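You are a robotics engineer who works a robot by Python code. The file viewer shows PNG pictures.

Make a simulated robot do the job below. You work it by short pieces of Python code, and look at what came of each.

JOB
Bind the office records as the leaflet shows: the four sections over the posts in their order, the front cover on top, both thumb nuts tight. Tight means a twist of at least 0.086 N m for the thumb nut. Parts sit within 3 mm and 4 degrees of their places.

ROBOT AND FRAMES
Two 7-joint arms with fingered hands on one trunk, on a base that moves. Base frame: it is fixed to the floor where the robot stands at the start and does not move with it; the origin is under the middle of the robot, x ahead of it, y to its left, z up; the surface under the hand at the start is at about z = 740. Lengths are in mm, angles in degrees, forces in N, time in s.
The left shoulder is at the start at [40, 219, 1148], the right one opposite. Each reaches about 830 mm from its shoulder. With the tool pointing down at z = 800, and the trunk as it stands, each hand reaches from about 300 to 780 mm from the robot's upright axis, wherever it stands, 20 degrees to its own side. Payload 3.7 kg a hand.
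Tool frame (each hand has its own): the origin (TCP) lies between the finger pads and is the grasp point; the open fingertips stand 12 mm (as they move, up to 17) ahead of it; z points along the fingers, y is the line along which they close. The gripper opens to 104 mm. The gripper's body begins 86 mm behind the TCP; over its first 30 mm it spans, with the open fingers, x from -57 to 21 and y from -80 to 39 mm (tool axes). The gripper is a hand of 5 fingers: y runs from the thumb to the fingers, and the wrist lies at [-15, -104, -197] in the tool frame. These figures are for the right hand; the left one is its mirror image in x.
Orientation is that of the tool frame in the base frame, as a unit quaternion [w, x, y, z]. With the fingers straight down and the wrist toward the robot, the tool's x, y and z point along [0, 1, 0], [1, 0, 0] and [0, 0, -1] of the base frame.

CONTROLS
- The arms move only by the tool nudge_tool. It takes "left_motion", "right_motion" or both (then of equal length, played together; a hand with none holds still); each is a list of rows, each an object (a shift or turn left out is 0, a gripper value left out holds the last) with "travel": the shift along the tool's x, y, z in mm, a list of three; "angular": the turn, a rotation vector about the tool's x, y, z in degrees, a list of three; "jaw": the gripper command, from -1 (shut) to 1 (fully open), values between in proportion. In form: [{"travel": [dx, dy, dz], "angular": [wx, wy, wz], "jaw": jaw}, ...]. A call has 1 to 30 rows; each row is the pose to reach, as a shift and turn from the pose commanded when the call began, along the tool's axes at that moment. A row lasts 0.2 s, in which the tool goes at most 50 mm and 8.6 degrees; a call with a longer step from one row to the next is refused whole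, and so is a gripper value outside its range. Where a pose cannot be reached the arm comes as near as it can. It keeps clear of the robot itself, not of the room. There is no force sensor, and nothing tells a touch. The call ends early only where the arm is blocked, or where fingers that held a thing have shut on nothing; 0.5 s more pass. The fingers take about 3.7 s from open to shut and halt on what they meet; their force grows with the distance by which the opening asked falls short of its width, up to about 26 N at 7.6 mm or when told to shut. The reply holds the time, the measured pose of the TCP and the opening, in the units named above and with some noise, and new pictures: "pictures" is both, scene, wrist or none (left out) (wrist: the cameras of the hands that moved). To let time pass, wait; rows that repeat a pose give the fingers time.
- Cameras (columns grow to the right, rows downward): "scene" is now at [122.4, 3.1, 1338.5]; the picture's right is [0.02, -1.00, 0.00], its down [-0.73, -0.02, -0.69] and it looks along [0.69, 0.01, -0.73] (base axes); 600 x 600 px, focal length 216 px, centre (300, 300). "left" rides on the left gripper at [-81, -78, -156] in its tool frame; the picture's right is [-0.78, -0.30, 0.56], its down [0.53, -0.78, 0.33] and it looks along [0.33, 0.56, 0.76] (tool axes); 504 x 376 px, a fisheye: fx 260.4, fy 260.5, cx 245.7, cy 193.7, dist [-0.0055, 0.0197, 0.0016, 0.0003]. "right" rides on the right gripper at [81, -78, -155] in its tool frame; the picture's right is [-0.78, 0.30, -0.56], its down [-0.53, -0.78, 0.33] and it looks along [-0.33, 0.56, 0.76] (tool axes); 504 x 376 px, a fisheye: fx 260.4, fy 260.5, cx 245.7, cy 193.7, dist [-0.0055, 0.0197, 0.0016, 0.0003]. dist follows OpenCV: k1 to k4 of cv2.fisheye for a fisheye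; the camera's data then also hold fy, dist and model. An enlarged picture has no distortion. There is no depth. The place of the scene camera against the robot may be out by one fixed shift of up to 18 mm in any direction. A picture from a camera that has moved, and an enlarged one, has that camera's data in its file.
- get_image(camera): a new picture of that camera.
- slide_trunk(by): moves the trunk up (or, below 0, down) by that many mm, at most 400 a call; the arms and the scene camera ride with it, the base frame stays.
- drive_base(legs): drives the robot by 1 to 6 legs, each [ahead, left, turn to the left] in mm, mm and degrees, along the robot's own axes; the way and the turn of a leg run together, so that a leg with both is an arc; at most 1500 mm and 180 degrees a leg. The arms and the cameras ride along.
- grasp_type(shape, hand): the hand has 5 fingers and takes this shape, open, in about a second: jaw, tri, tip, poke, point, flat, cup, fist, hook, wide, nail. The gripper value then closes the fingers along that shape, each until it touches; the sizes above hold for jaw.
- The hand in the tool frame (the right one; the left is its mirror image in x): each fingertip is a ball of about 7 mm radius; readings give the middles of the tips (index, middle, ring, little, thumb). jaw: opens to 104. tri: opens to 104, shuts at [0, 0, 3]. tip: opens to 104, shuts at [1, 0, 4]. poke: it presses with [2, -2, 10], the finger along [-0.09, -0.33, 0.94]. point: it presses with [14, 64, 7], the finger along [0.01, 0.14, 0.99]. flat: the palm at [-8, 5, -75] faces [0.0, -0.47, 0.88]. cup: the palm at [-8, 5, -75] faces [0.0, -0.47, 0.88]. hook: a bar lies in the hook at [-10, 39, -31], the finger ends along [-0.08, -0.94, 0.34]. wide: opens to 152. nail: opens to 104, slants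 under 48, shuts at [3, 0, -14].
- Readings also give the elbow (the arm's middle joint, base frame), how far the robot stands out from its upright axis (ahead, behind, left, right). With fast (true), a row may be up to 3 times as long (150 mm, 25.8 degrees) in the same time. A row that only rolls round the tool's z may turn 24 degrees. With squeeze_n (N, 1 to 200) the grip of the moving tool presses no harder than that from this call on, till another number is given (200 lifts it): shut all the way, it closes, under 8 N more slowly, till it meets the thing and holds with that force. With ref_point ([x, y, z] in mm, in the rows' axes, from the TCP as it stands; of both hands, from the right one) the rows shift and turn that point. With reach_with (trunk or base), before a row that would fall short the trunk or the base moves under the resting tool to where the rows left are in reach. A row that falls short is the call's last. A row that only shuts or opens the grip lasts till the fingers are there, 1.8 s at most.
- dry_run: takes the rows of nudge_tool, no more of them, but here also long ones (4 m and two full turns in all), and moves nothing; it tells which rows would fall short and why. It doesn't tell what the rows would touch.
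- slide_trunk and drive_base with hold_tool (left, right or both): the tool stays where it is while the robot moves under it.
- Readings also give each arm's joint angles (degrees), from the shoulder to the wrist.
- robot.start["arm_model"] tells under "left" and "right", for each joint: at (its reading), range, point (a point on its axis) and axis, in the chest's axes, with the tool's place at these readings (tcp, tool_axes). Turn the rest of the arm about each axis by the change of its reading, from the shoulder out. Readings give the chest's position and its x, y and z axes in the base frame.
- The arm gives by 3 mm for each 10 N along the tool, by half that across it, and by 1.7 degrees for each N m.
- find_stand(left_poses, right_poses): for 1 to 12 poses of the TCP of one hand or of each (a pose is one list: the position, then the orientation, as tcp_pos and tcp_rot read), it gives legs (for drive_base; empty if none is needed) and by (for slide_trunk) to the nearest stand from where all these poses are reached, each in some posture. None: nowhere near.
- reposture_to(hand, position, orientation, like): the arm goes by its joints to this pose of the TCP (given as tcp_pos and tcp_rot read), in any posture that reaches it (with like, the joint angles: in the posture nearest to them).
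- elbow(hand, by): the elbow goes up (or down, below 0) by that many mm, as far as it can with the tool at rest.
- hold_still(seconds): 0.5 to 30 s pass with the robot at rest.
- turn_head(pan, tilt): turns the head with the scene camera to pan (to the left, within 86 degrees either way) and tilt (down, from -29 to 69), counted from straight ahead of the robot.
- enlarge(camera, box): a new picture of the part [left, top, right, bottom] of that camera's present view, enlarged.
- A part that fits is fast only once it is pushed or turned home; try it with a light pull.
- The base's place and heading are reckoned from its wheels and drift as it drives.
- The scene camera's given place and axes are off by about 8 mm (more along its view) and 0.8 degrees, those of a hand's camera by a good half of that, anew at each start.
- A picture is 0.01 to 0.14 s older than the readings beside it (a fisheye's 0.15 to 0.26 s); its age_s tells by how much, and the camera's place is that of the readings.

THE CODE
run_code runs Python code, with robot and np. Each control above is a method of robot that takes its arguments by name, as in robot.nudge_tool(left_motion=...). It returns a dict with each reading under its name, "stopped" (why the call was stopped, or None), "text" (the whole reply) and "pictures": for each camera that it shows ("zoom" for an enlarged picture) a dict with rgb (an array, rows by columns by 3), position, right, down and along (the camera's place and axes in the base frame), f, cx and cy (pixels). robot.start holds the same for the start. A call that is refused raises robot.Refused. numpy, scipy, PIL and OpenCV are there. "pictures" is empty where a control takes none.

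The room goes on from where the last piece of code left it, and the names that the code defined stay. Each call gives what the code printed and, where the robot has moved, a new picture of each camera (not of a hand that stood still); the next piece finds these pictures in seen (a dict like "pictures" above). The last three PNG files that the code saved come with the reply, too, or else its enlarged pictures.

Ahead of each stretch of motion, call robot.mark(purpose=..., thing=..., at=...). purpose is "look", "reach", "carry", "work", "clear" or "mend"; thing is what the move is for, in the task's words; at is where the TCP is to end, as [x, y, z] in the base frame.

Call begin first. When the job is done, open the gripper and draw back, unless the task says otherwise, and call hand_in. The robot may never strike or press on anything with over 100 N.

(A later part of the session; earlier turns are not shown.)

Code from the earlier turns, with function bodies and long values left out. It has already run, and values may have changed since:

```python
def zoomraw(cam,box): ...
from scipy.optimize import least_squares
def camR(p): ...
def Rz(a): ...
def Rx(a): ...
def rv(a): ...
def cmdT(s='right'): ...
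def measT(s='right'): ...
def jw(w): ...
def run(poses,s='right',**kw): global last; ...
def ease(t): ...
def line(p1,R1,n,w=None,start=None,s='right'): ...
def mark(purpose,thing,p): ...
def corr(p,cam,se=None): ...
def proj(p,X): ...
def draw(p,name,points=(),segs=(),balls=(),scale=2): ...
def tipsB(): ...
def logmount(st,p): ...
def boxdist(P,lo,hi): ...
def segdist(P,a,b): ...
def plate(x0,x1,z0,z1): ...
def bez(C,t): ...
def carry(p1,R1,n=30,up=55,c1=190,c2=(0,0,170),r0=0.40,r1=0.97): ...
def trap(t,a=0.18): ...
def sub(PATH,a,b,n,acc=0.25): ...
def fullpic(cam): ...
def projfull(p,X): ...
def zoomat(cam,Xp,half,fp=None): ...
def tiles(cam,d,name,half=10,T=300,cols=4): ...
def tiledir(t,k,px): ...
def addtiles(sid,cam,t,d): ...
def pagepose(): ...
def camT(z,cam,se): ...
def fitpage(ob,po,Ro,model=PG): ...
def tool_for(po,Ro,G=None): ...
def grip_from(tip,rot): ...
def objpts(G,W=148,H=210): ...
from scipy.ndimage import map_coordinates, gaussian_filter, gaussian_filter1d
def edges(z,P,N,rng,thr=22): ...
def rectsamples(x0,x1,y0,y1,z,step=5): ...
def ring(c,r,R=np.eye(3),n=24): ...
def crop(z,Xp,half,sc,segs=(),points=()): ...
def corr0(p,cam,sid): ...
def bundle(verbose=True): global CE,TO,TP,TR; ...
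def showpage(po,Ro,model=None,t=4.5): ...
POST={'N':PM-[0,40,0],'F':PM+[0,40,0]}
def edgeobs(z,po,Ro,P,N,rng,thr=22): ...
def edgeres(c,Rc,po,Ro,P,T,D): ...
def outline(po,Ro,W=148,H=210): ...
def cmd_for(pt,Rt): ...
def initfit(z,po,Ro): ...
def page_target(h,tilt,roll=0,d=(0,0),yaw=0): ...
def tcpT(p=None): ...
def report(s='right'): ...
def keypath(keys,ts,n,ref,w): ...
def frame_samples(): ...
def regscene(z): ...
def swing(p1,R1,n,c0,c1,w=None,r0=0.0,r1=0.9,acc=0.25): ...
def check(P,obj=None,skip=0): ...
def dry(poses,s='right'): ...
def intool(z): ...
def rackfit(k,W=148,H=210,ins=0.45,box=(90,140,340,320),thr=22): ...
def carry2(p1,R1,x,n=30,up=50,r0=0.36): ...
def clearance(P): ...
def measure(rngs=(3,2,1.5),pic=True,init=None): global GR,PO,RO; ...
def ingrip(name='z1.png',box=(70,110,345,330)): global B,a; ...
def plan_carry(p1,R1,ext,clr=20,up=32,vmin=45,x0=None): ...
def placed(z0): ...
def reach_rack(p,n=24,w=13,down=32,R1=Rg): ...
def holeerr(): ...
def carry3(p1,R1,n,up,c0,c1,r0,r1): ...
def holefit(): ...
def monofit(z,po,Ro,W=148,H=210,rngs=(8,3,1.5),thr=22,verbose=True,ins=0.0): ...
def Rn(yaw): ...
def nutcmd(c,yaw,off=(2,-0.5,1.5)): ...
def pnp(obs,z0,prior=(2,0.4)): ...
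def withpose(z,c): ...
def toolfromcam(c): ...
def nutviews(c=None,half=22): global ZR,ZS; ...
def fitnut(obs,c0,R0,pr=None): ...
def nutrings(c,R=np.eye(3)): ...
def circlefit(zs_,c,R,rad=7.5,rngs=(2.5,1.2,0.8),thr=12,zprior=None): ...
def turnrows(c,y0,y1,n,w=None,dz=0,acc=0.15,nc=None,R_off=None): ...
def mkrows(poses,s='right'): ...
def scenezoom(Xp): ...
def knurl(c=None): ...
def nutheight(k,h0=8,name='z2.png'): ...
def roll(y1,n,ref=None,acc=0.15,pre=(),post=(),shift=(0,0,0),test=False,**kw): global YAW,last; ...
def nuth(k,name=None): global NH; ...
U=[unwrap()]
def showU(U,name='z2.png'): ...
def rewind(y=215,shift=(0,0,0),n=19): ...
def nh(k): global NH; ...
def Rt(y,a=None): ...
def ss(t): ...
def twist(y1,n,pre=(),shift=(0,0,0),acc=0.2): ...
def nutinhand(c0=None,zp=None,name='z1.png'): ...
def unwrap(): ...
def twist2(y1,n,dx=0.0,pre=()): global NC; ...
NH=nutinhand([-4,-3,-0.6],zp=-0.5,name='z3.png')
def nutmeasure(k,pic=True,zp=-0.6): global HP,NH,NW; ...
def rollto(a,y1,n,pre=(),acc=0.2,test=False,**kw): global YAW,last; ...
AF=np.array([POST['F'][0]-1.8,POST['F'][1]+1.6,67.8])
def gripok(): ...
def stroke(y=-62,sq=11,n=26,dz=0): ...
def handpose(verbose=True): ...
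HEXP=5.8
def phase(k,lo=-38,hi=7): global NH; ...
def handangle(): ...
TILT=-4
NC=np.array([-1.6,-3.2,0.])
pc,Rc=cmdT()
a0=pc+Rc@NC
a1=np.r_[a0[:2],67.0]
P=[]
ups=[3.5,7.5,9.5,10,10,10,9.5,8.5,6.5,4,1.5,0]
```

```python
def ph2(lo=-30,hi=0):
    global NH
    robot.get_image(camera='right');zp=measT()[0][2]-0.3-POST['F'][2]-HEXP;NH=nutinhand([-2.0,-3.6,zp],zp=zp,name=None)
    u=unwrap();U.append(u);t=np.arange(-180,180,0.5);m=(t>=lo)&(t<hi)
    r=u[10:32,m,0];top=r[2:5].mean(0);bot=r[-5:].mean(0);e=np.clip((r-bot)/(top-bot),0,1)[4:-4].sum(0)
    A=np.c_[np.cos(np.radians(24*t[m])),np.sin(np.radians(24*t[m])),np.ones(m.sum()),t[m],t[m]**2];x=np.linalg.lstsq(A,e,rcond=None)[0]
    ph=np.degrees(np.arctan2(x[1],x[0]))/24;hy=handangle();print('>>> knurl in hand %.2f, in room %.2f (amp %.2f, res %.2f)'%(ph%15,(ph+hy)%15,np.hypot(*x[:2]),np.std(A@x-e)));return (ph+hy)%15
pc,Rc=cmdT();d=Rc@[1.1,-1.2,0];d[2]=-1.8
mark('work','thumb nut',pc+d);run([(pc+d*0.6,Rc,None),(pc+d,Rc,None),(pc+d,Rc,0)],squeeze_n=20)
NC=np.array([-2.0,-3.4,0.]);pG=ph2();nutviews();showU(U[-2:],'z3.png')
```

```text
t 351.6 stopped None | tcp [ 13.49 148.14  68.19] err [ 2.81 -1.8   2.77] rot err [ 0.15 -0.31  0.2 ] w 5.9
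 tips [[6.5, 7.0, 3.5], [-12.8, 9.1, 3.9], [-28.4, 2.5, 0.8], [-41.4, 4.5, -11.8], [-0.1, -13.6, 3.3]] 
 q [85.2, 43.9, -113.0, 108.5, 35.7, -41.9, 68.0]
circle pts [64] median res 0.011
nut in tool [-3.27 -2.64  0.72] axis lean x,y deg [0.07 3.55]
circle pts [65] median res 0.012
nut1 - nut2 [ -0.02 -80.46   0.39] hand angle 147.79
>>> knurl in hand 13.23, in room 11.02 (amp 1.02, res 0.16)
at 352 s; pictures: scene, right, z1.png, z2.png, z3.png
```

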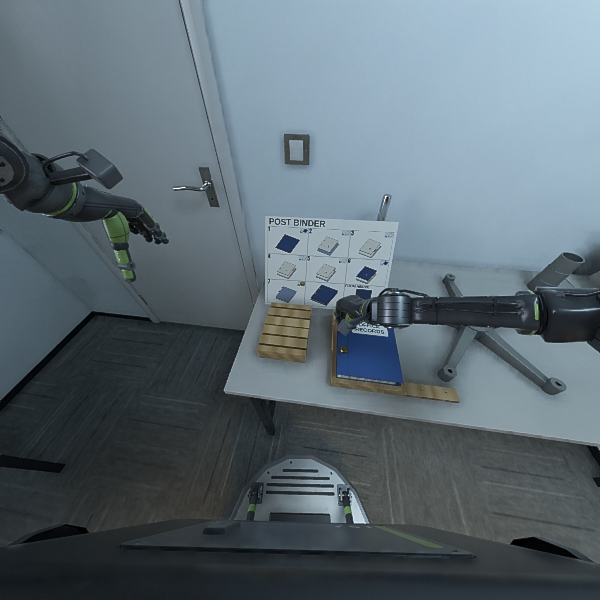

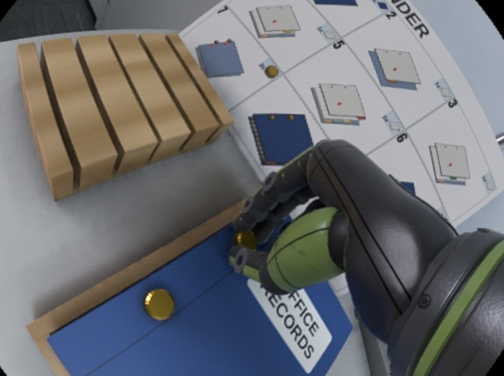

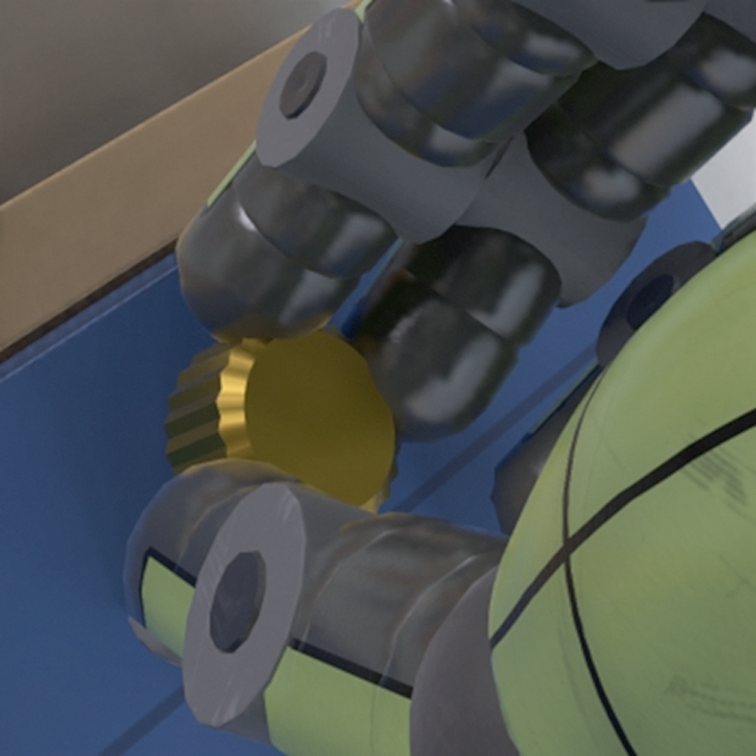

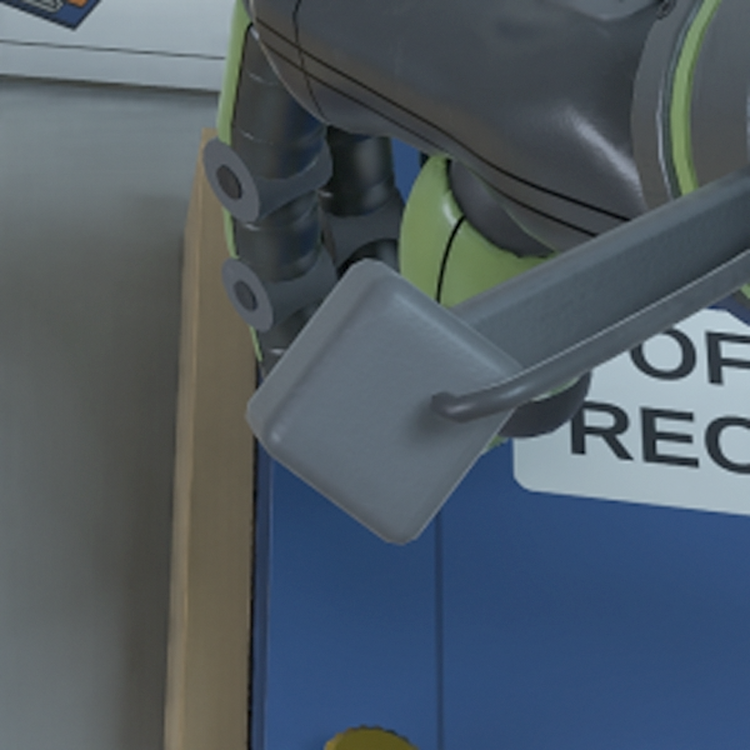

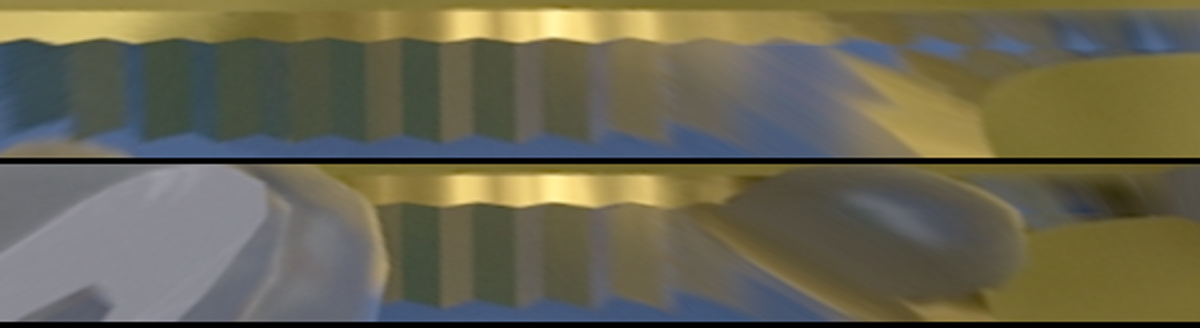

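```python
P=twist2(10,4,-1.2);mark('work','thumb nut',P[-1][0]);run(P);YAW=10
pH=ph2();nutviews();showU(U[-2:],'z3.png')
```

```text
t 353.0 stopped None | tcp [ 11.14 148.66  67.19] err [-1.66 -2.67  1.77] rot err [-0.21 -0.07  0.47] w 5.7
 tips [[7.5, 6.1, 2.5], [-10.0, 9.7, 4.1], [-28.4, 2.9, 0.5], [-41.4, 4.5, -11.8], [-1.5, -14.5, 3.3]] 
 q [81.2, 39.3, -108.2, 110.4, 30.5, -62.9, 89.2]
circle pts [57] median res 0.031
nut in tool [-4.15 -3.68 -0.16] axis lean x,y deg [  1.81 -12.01]
circle pts [64] median res 0.002
nut1 - nut2 [ -0.54 -78.23   0.16] hand angle 169.14
>>> knurl in hand 6.75, in room 10.89 (amp 0.78, res 0.17)
at 353 s; pictures: scene, right, z1.png, z2.png, z3.png
```

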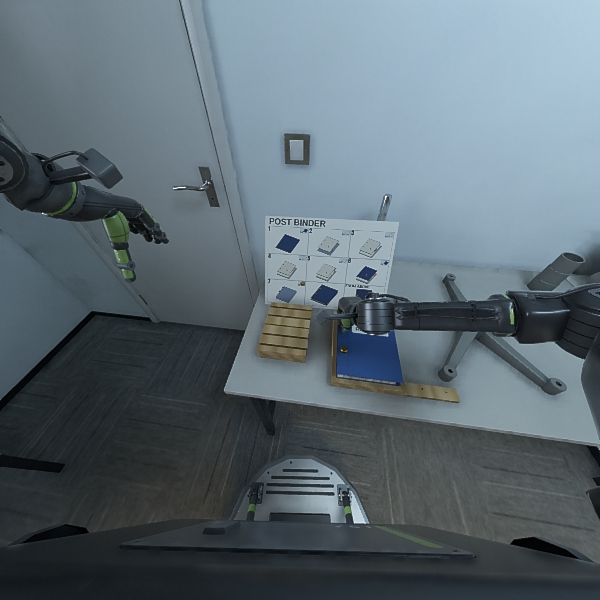

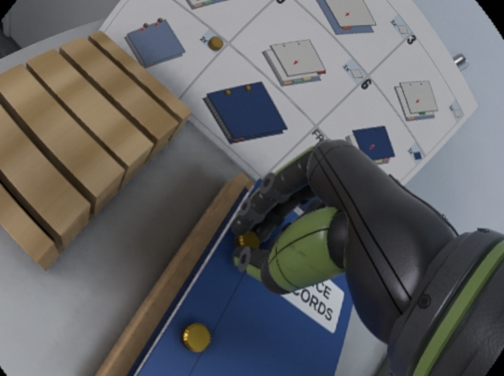

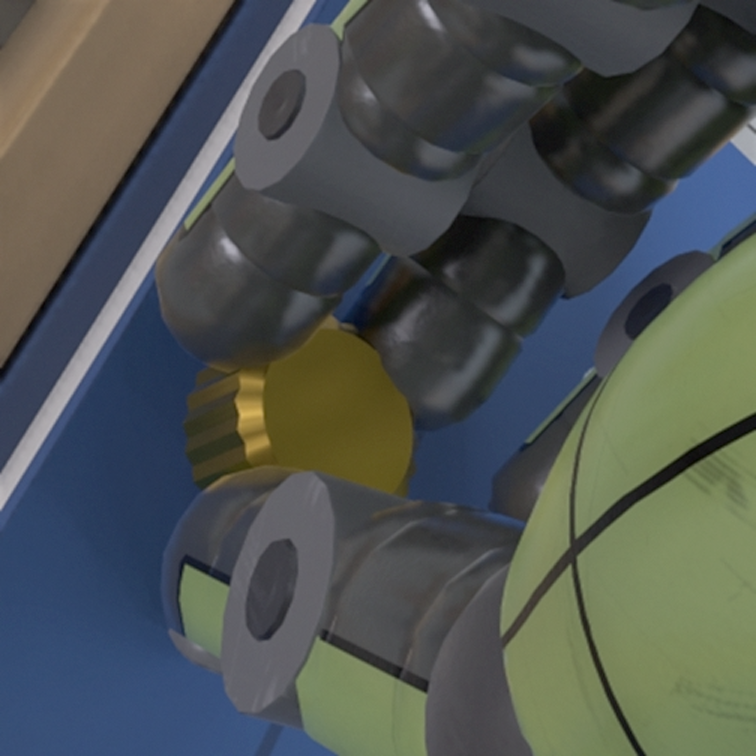

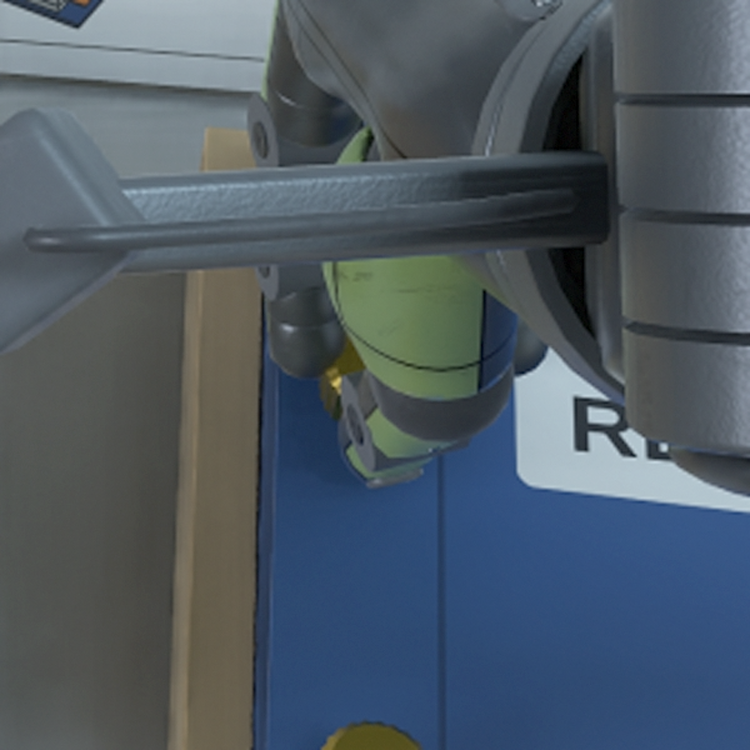

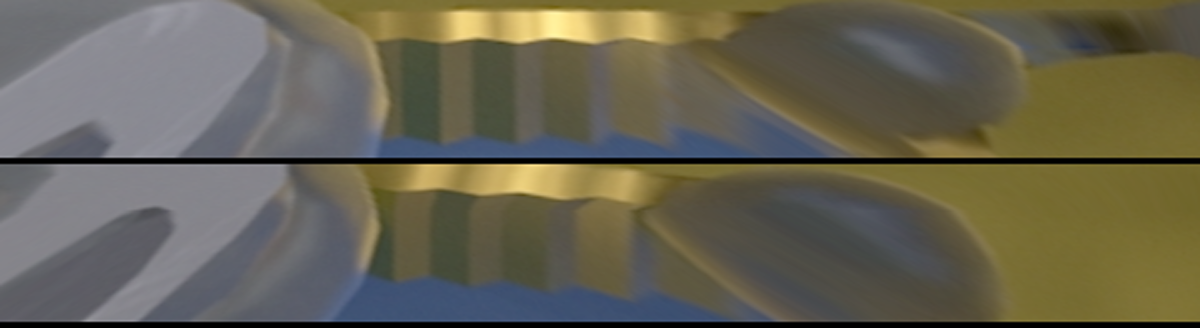

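```python
def nutfit(zp):
    z=intool(zoomraw('right',[212,212,276,276]));dn=cmdT()[1].T@[0,0,-1];R=rv(np.degrees(np.cross([0,0,1],dn)))@Rx(180)
    t=np.linspace(0,2*np.pi,72,endpoint=False);P=np.c_[7.5*np.cos(t),7.5*np.sin(t),0*t];N=np.stack([P/7.5,np.c_[-np.sin(t),np.cos(t),0*t]],1);res=[]
    for x0 in (-6,-4,-2,0,2):
      for y0 in (-5.5,-3.5,-1.5):
        c=np.array([x0,y0,zp])
        for rng in (2,1,0.7):
            o=edgeobs(z,c,R,P,N,rng,12)
            if len(o[0])<10: break
            s=least_squares(lambda x:np.r_[edgeres(z['position'],camR(z),c+x,R,*o),[(c[2]+x[2]-zp)*0.03]*30],np.zeros(3),loss='cauchy',f_scale=0.06 if rng<2 else 0.3);c=c+s.x
        else: res.append(((np.abs(s.fun[:-30])<0.04).sum(),c))
    n,c=max(res,key=lambda r:r[0]);print('nut in tool',c,'inliers',n);return c,R
def ph2(lo=-30,hi=0):
    global NH
    robot.get_image(camera='right');NH=nutfit(measT()[0][2]-0.3-POST['F'][2]-HEXP)
    u=unwrap();U.append(u);t=np.arange(-180,180,0.5);m=(t>=lo)&(t<hi)
    r=u[10:32,m,0];top=r[2:5].mean(0);bot=r[-5:].mean(0);e=np.clip((r-bot)/(top-bot),0,1)[4:-4].sum(0)
    A=np.c_[np.cos(np.radians(24*t[m])),np.sin(np.radians(24*t[m])),np.ones(m.sum()),t[m],t[m]**2];x=np.linalg.lstsq(A,e,rcond=None)[0]
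    ph=np.degrees(np.arctan2(x[1],x[0]))/24;hy=handangle();print('>>> knurl in hand %.2f, in room %.2f (amp %.2f, res %.2f)'%(ph%15,(ph+hy)%15,np.hypot(*x[:2]),np.std(A@x-e)));return (ph+hy)%15
pH=ph2(-35,-5);showU([U[-3],U[-1]],'z3.png')
```

```text
nut in tool [-4.33 -2.08 -0.14] inliers 36
circle pts [66] median res 0.003
nut1 - nut2 [ -0.4  -79.83   0.04] hand angle 169.24
>>> knurl in hand 12.73, in room 1.97 (amp 1.03, res 0.15)
at 353 s; pictures: z4.png, z3.png
```

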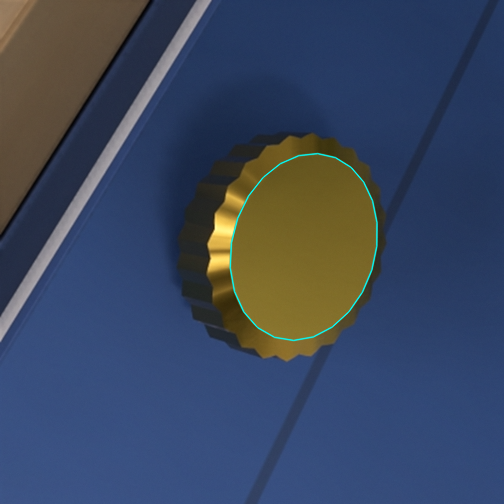

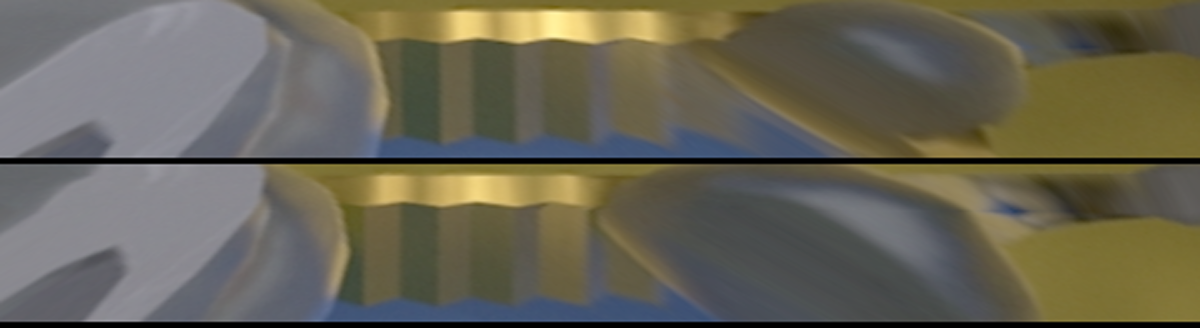

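```python
P=twist2(-5,3,-0.8);mark('work','thumb nut',P[-1][0]);run(P);YAW=-5
pI=ph2(-35,-5);nutviews();showU(U[-2:],'z3.png')
```

```text
t 354.2 stopped None | tcp [ 11.67 152.62  67.59] err [-2.79  1.12  2.17] rot err [0.06 0.04 0.31] w 4.8
 tips [[6.7, 5.7, 3.1], [-11.1, 6.9, 3.5], [-28.4, 2.9, 0.5], [-41.4, 4.5, -11.8], [10.2, -1.6, -2.5]] 
 q [79.3, 34.6, -105.9, 109.0, 31.2, -76.3, 101.5]
nut in tool [-4.58 -2.18  0.1 ] inliers 26
circle pts [72] median res 0.004
nut1 - nut2 [ -1.21 -79.94  -0.1 ] hand angle -176.18
>>> knurl in hand 11.70, in room 0.52 (amp 1.73, res 2.73)
at 354 s; pictures: scene, right, z1.png, z2.png, z3.png
```

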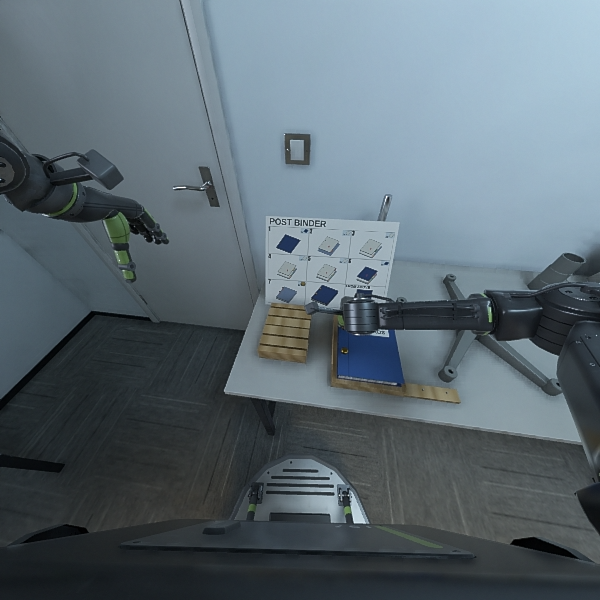

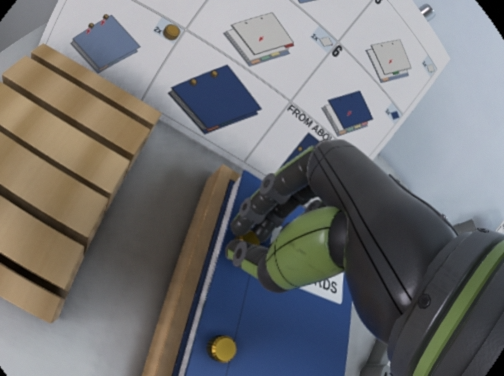

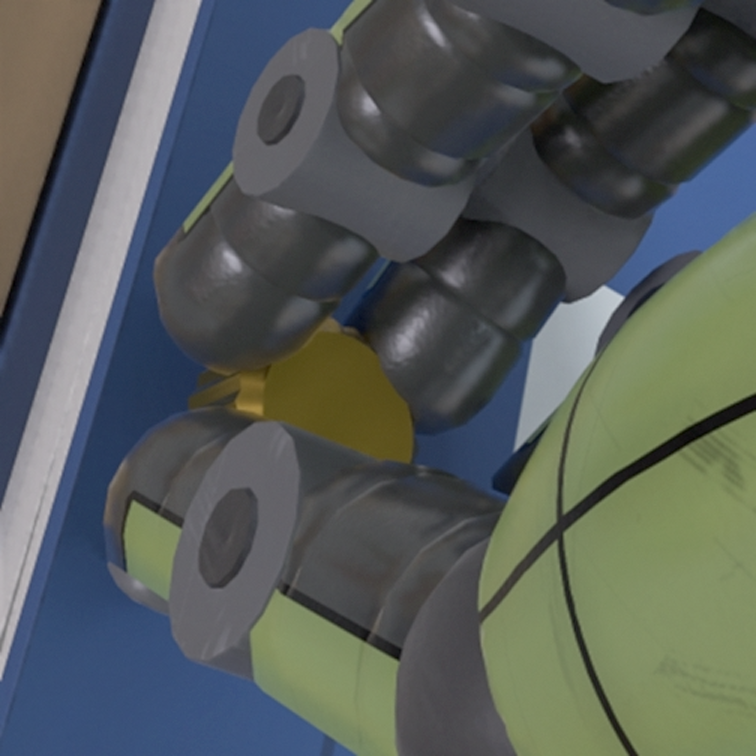

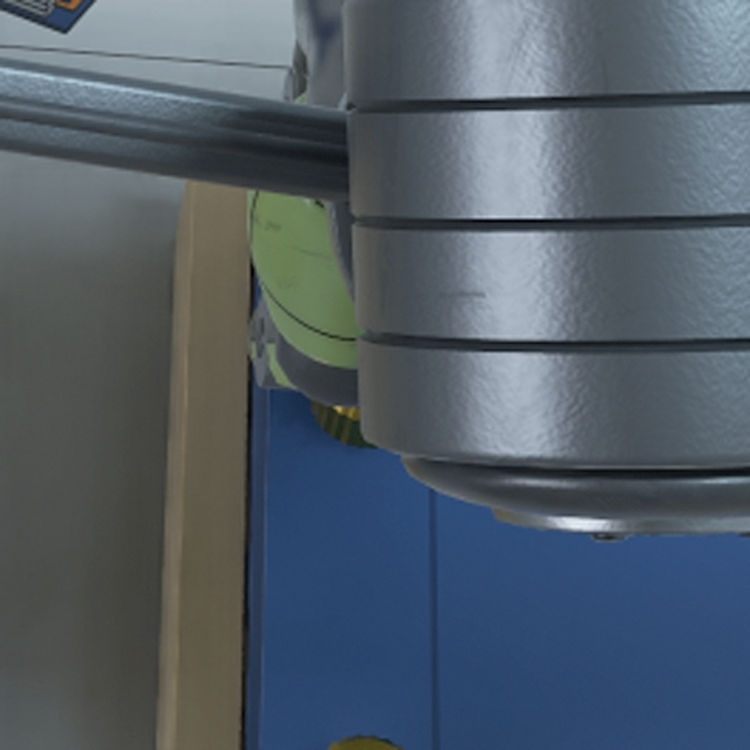

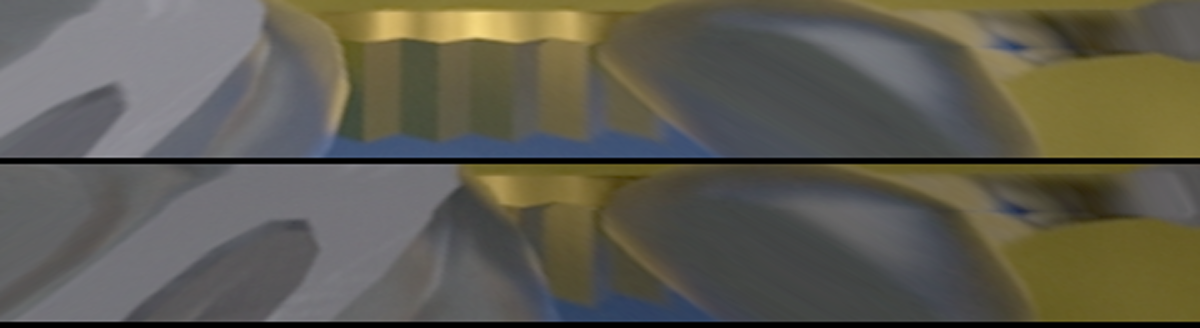

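```python
NC=np.array([-1.6,-3.2,0.])
pc,Rc=cmdT();a0=pc+Rc@NC;a1=np.r_[AF[:2]+(Rt(32)@[0.2,-0.8,0])[:2],65.8];P=[]
ups=[4,8.5,10.5,11,11,11,10.5,9,7,4,1.5,0]
for i,u in enumerate(ups):
    t=ss(i/10);R=Rt(-5+37*t);a=a0+(a1-a0)*t+[0,0,u]
    P.append((a-R@NC,R,None if i<1 else 33))
check(P);mark('mend','thumb nut',P[-1][0]);run(P);YAW=32
pJ=ph2(-38,7);nutviews()
```

```text
hand tr2 tr6 tr8 tr9 tr9 tr9 tr8 tr7 tr5 tr2 tr0 tr0
max step [4.52 5.48] top 77.0
t 357.0 stopped None | tcp [ 12.56 148.99  68.99] err [ 1.33 -1.77  2.97] rot err [0.13 0.05 0.21] w 33.3
 tips [[6.9, 23.1, 4.9], [-11.2, 23.3, 4.2], [-27.4, 24.0, 0.4], [-42.8, 26.4, -11.5], [-0.6, -25.3, 2.9]] 
 q [84.6, 44.2, -111.9, 108.4, 36.2, -42.0, 67.0]
nut in tool [-2.02 -4.82  1.36] inliers 62
circle pts [65] median res 0.005
nut1 - nut2 [  0.41 -80.09   0.14] hand angle 148.08
>>> knurl in hand 4.37, in room 2.46 (amp 1.04, res 0.14)
at 357 s; pictures: scene, right, z4.png, z1.png, z2.png
```

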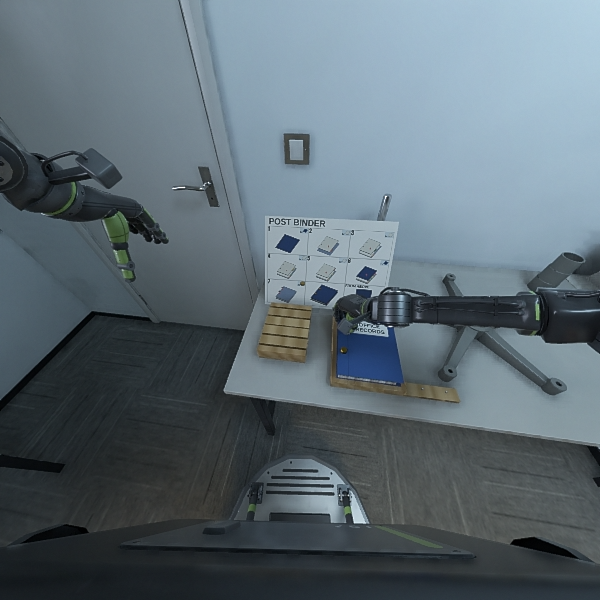

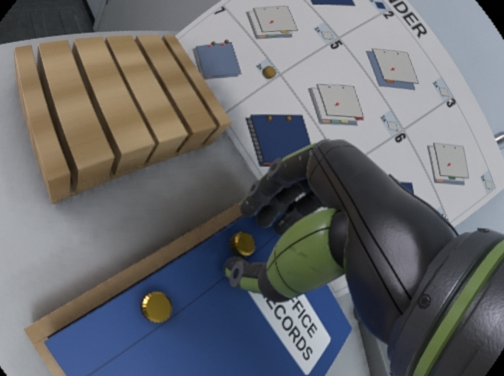

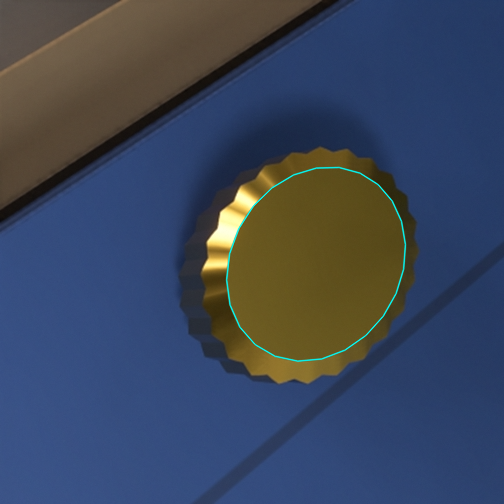

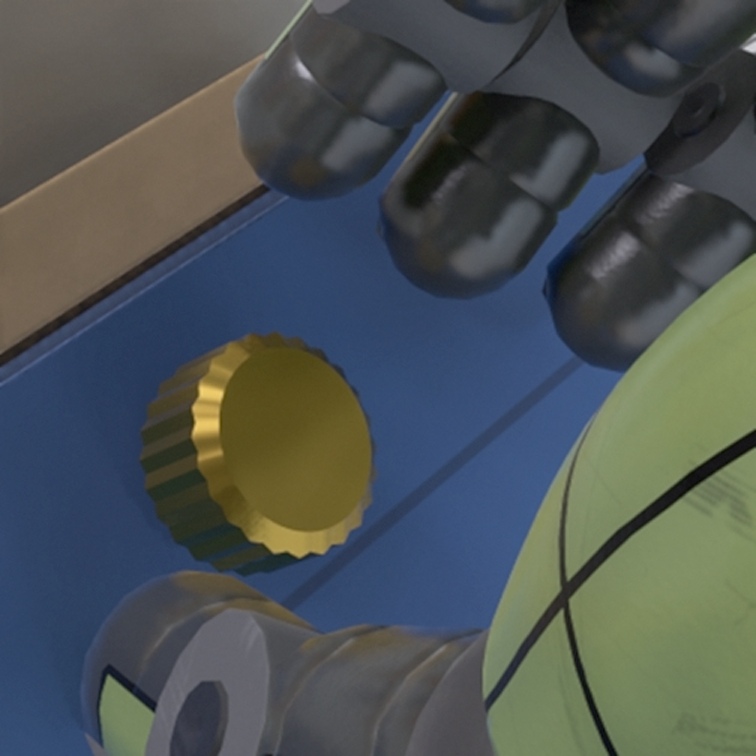

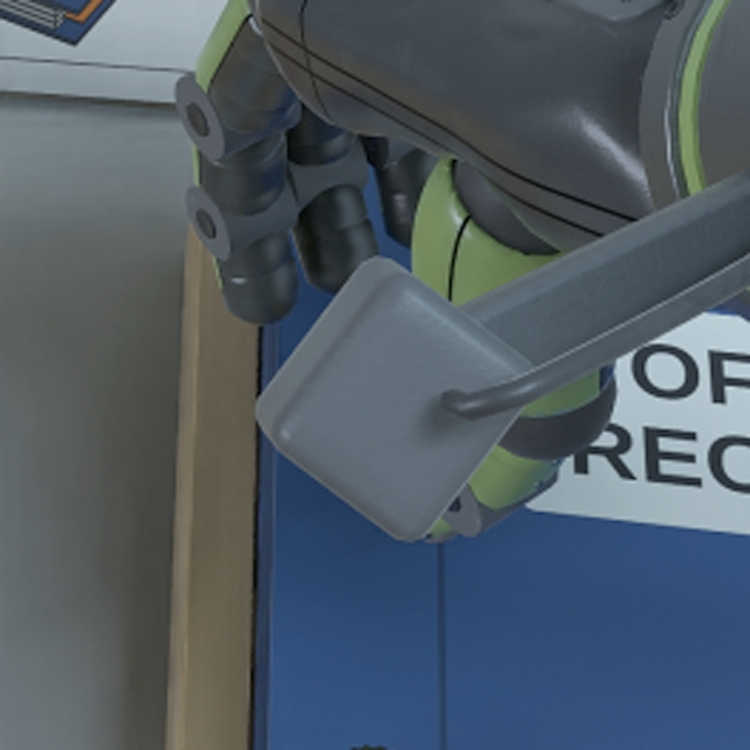

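```python
pc,Rc=cmdT();d=Rc@[-0.7,-0.4,0];d[2]=-0.7;NC=np.array([-1.8,-3.2,0.])
P=twist(12,4,[0],d);mark('work','thumb nut',P[-1][0]);run(P,squeeze_n=22);YAW=12
pK=ph2(-35,-5);nutviews();showU(U[-2:],'z3.png')
```

```text
t 359.7 stopped None | tcp [ 15.28 149.25  66.89] err [ 2.45 -2.54  1.57] rot err [-0.4  -0.29 -0.04] w 5.5
 tips [[11.1, 8.0, 4.5], [-10.9, 6.7, 3.2], [-27.7, 3.4, -0.8], [-43.4, 4.9, -11.8], [-1.2, -13.6, 2.2]] 
 q [80.4, 40.3, -107.2, 110.4, 30.7, -61.9, 86.6]
nut in tool [ 0.25 -1.47 -0.18] inliers 40
circle pts [64] median res 0.008
nut1 - nut2 [ -1.87 -79.97   0.27] hand angle 166.70
>>> knurl in hand 0.64, in room 2.35 (amp 1.06, res 0.13)
at 360 s; pictures: scene, right, z1.png, z2.png, z3.png
```

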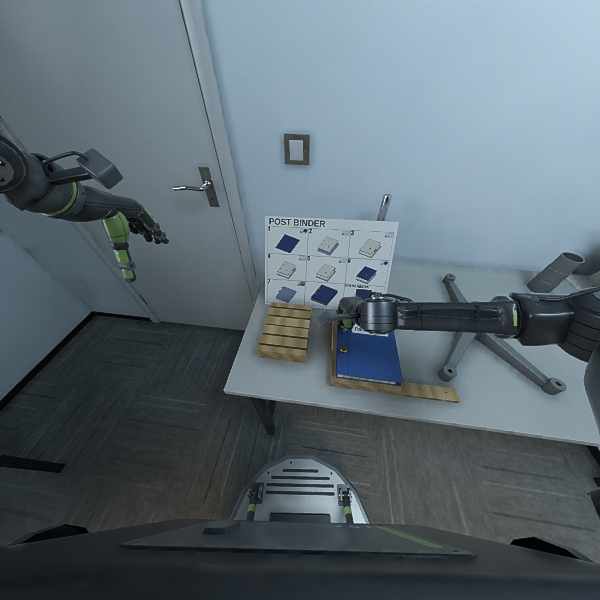

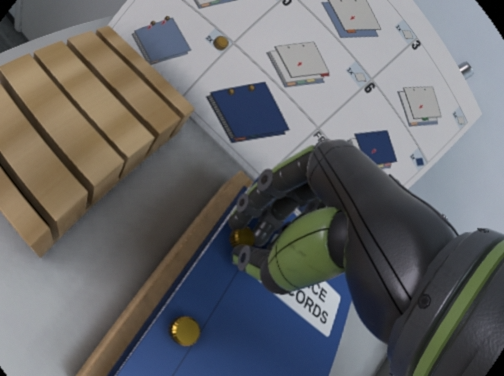

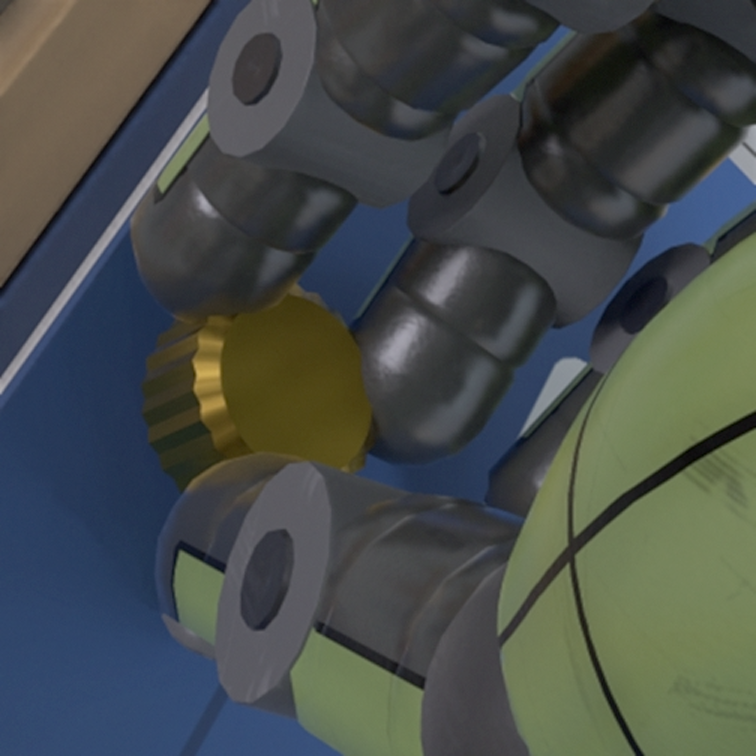

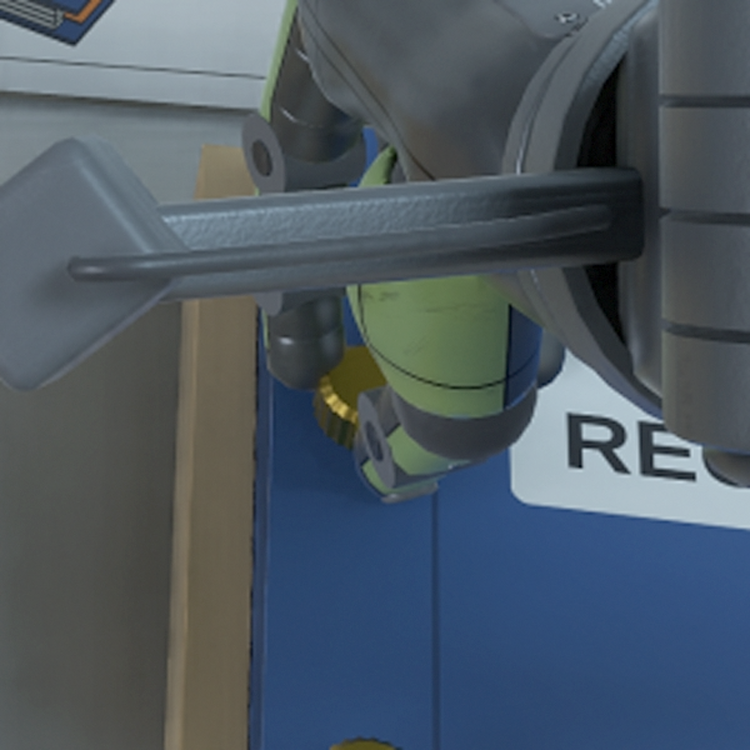

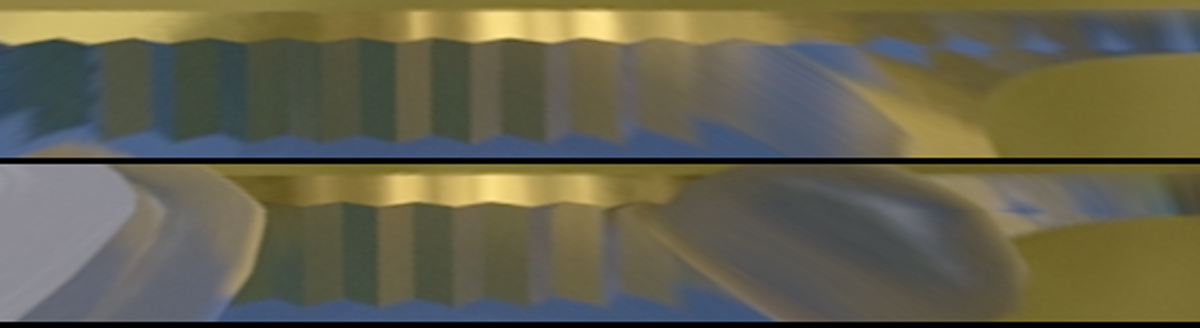

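```python
pc,Rc=cmdT();mark('clear','thumb nut',pc+[0,0,14]);run([(pc,Rc,35)])
NC=np.array([-2.0,-3.2,0.]);AN=np.r_[POST['N'][:2]+[-1.6,1.3],66.0];R1=Rt(36)
P=carry3(AN-R1@NC+[0,0,11],R1,11,12,[0,0,16],[0,0,22],0.2,0.85)
P=P[:-1]+[(AN-R1@NC+[0,0,u],R1,None) for u in (8.5,4.5,1.5,0)]
print(np.array([p[0] for p in P]).round(1));check(P);dry(P)
```

```text
t 361.2 stopped None | tcp [ 14.73 152.27  67.39] err [1.9  0.48 2.07] rot err [ 0.07 -0.38  0.11] w 40.1
 tips [[5.2, 24.2, 4.5], [-10.8, 24.3, 3.2], [-26.9, 24.5, 1.1], [-42.8, 26.9, -12.5], [-0.3, -30.6, 2.8]] 
 q [80.4, 40.3, -107.1, 110.4, 30.3, -61.9, 86.6]
[[ 12.8 151.8  67.6]
 [ 12.8 151.8  74.5]
 [ 12.7 146.9  83.8]
 [ 12.4 135.2  88.3]
 [ 12.1 122.9  90.6]
 [ 11.8 110.4  91.6]
 [ 11.4  97.8  91.3]
 [ 11.1  85.4  89.3]
 [ 10.8  75.1  84.9]
 [ 10.7  71.1  79.5]
 [ 10.7  70.8  74.7]
 [ 10.7  70.8  70.7]
 [ 10.7  70.8  67.7]
 [ 10.7  70.8  66.2]]
hand tr0 tr7 tr16 tr20 tr23 tr24 tr22 tr21 tr17 tr12 tr7 tr3 tr0 tr0
max step [12.56  4.04] top 92.0
every row is in reach
at 361 s; pictures: scene, right
```

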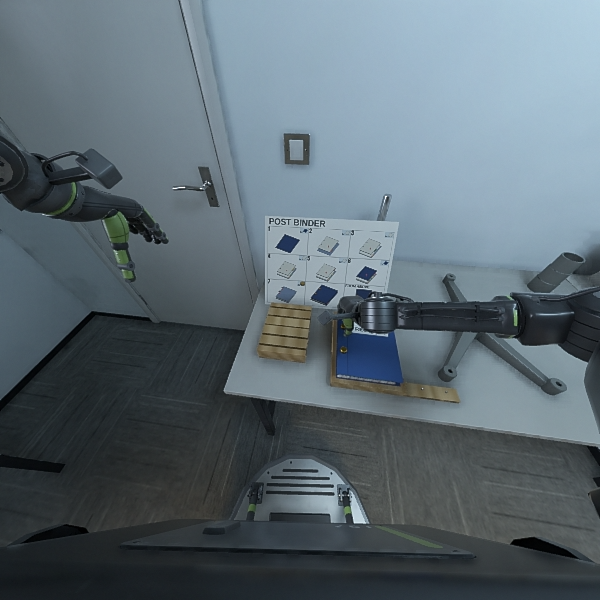

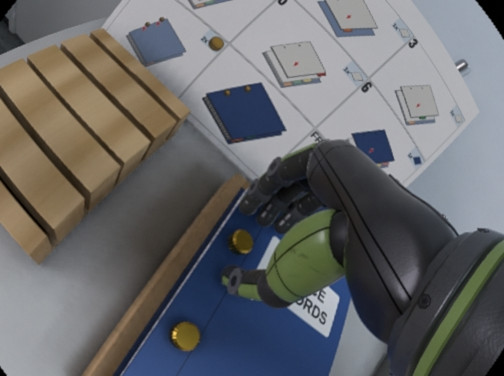

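```python
pL=ph2(-38,7);assert abs(pL-2.4)<1.2
P=[(p,R,34 if i>1 else None) for i,(p,R,w) in enumerate(P)]
mark('reach','thumb nut',P[-1][0]);run(P);YAW=36
def ph1(lo=-30,hi=0):
    global NH
    robot.get_image(camera='right');c,pT,RT=handpose();NH=nutfit(measT()[0][2]-0.3-POST['N'][2]-HEXP)
    u=unwrap();U.append(u);t=np.arange(-180,180,0.5);m=(t>=lo)&(t<hi)
    r=u[10:32,m,0];top=r[2:5].mean(0);bot=r[-5:].mean(0);e=np.clip((r-bot)/(top-bot),0,1)[4:-4].sum(0)
    A=np.c_[np.cos(np.radians(24*t[m])),np.sin(np.radians(24*t[m])),np.ones(m.sum()),t[m],t[m]**2];x=np.linalg.lstsq(A,e,rcond=None)[0]
    ph=np.degrees(np.arctan2(x[1],x[0]))/24;hy=-np.degrees(np.arctan2(RT[1,0],RT[0,0]));print('>>> knurl in hand %.2f, in room %.2f (amp %.2f, res %.2f) hand %.1f'%(ph%15,(ph+hy)%15,np.hypot(*x[:2]),np.std(A@x-e),hy));return (ph+hy)%15
q0=ph1(-38,7);nutviews()
```

```text
nut in tool [ 0.23 -4.28  0.89] inliers 70
circle pts [69] median res 0.004
nut1 - nut2 [ -0.14 -79.9   -0.08] hand angle 167.79
>>> knurl in hand 0.56, in room 3.36 (amp 1.05, res 0.12)
t 364.3 stopped None | tcp [12.57 70.06 68.59] err [ 1.84 -0.73  2.37] rot err [ 0.06 -0.14 -0.06] w 35.0
 tips [[6.2, 24.4, 3.8], [-10.6, 23.8, 3.8], [-26.9, 24.5, 1.1], [-41.7, 27.1, -12.2], [-0.2, -25.3, 3.1]] 
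 q [81.6, 49.4, -112.6, 124.0, 26.1, -49.3, 72.8]
cover edges 116 of 118 | tcp [12.78 69.66 70.05] - cmd [ 2.05 -1.13  3.82] [ 0.09 -0.19  0.19]
nut in tool [-0.99 -3.1   2.03] inliers 63
>>> knurl in hand 9.36, in room 3.18 (amp 1.01, res 0.09) hand 143.8
at 364 s; pictures: scene, right, z4.png, z1.png, z2.png
```

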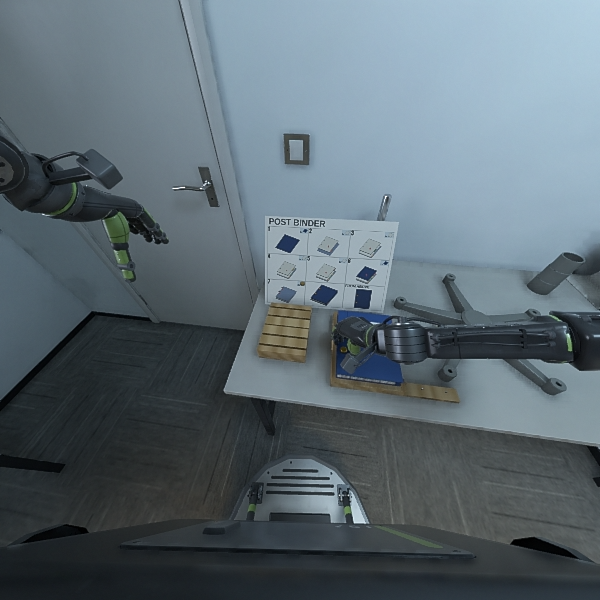

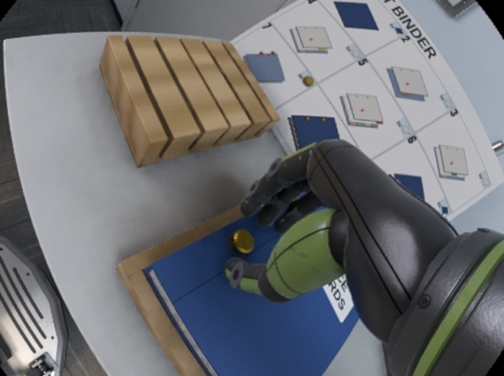

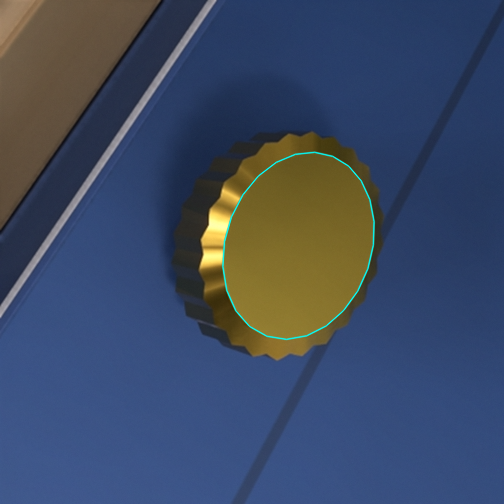

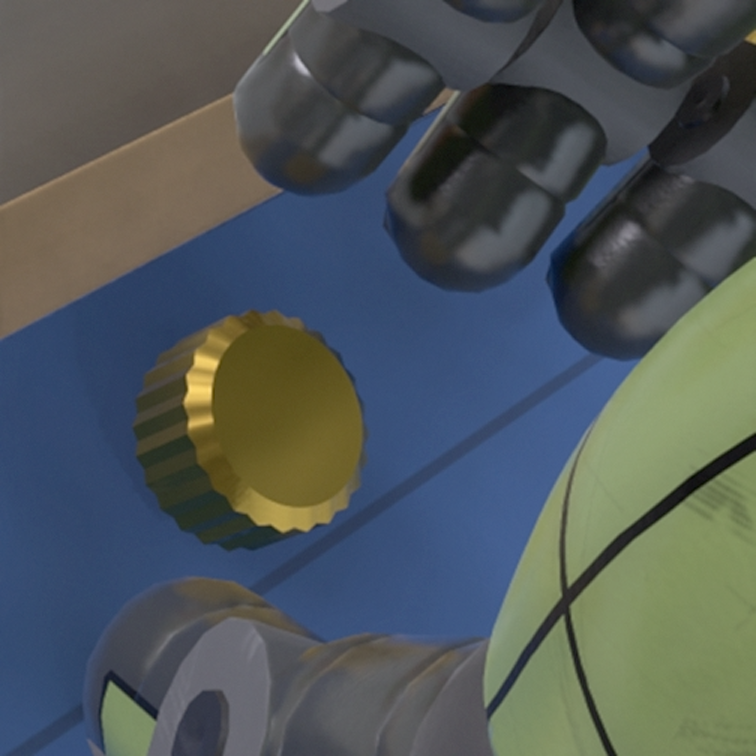

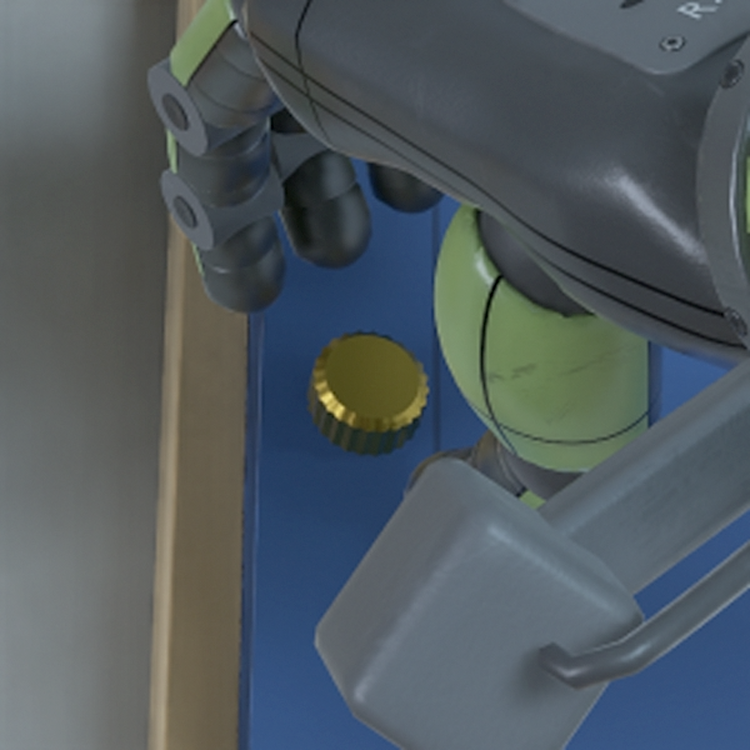

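```python
pc,Rc=cmdT();d=Rc@[1.2,0,0];d[2]=-1.3;NC=np.array([-2.4,-3.0,0.])
P=twist(13,4,[0],d);mark('work','thumb nut',P[-1][0]);run(P,squeeze_n=22);YAW=13
q1=ph1(-35,-5);nutviews();showU(U[-2:],'z3.png')
```

```text
t 367.2 stopped None | tcp [ 7.21 70.85 68.59] err [-3.24 -0.6   3.67] rot err [0.37 0.2  0.75] w 4.0
 tips [[1.2, 6.4, 3.5], [-11.1, 8.3, 3.9], [-26.9, 2.4, -0.1], [-42.5, 3.7, -12.5], [7.2, 0.7, -0.3]] 
 q [75.8, 42.7, -107.2, 125.8, 21.8, -72.8, 93.5]
cover edges 98 of 106 | tcp [ 6.7  71.88 68.25] - cmd [-3.75  0.43  3.33] [0.3  0.46 2.29]
nut in tool [1.36 0.03 1.38] inliers 11
>>> knurl in hand 13.54, in room 13.24 (amp 1.65, res 2.53) hand 164.7
at 367 s; pictures: scene, right, z1.png, z2.png, z3.png
```

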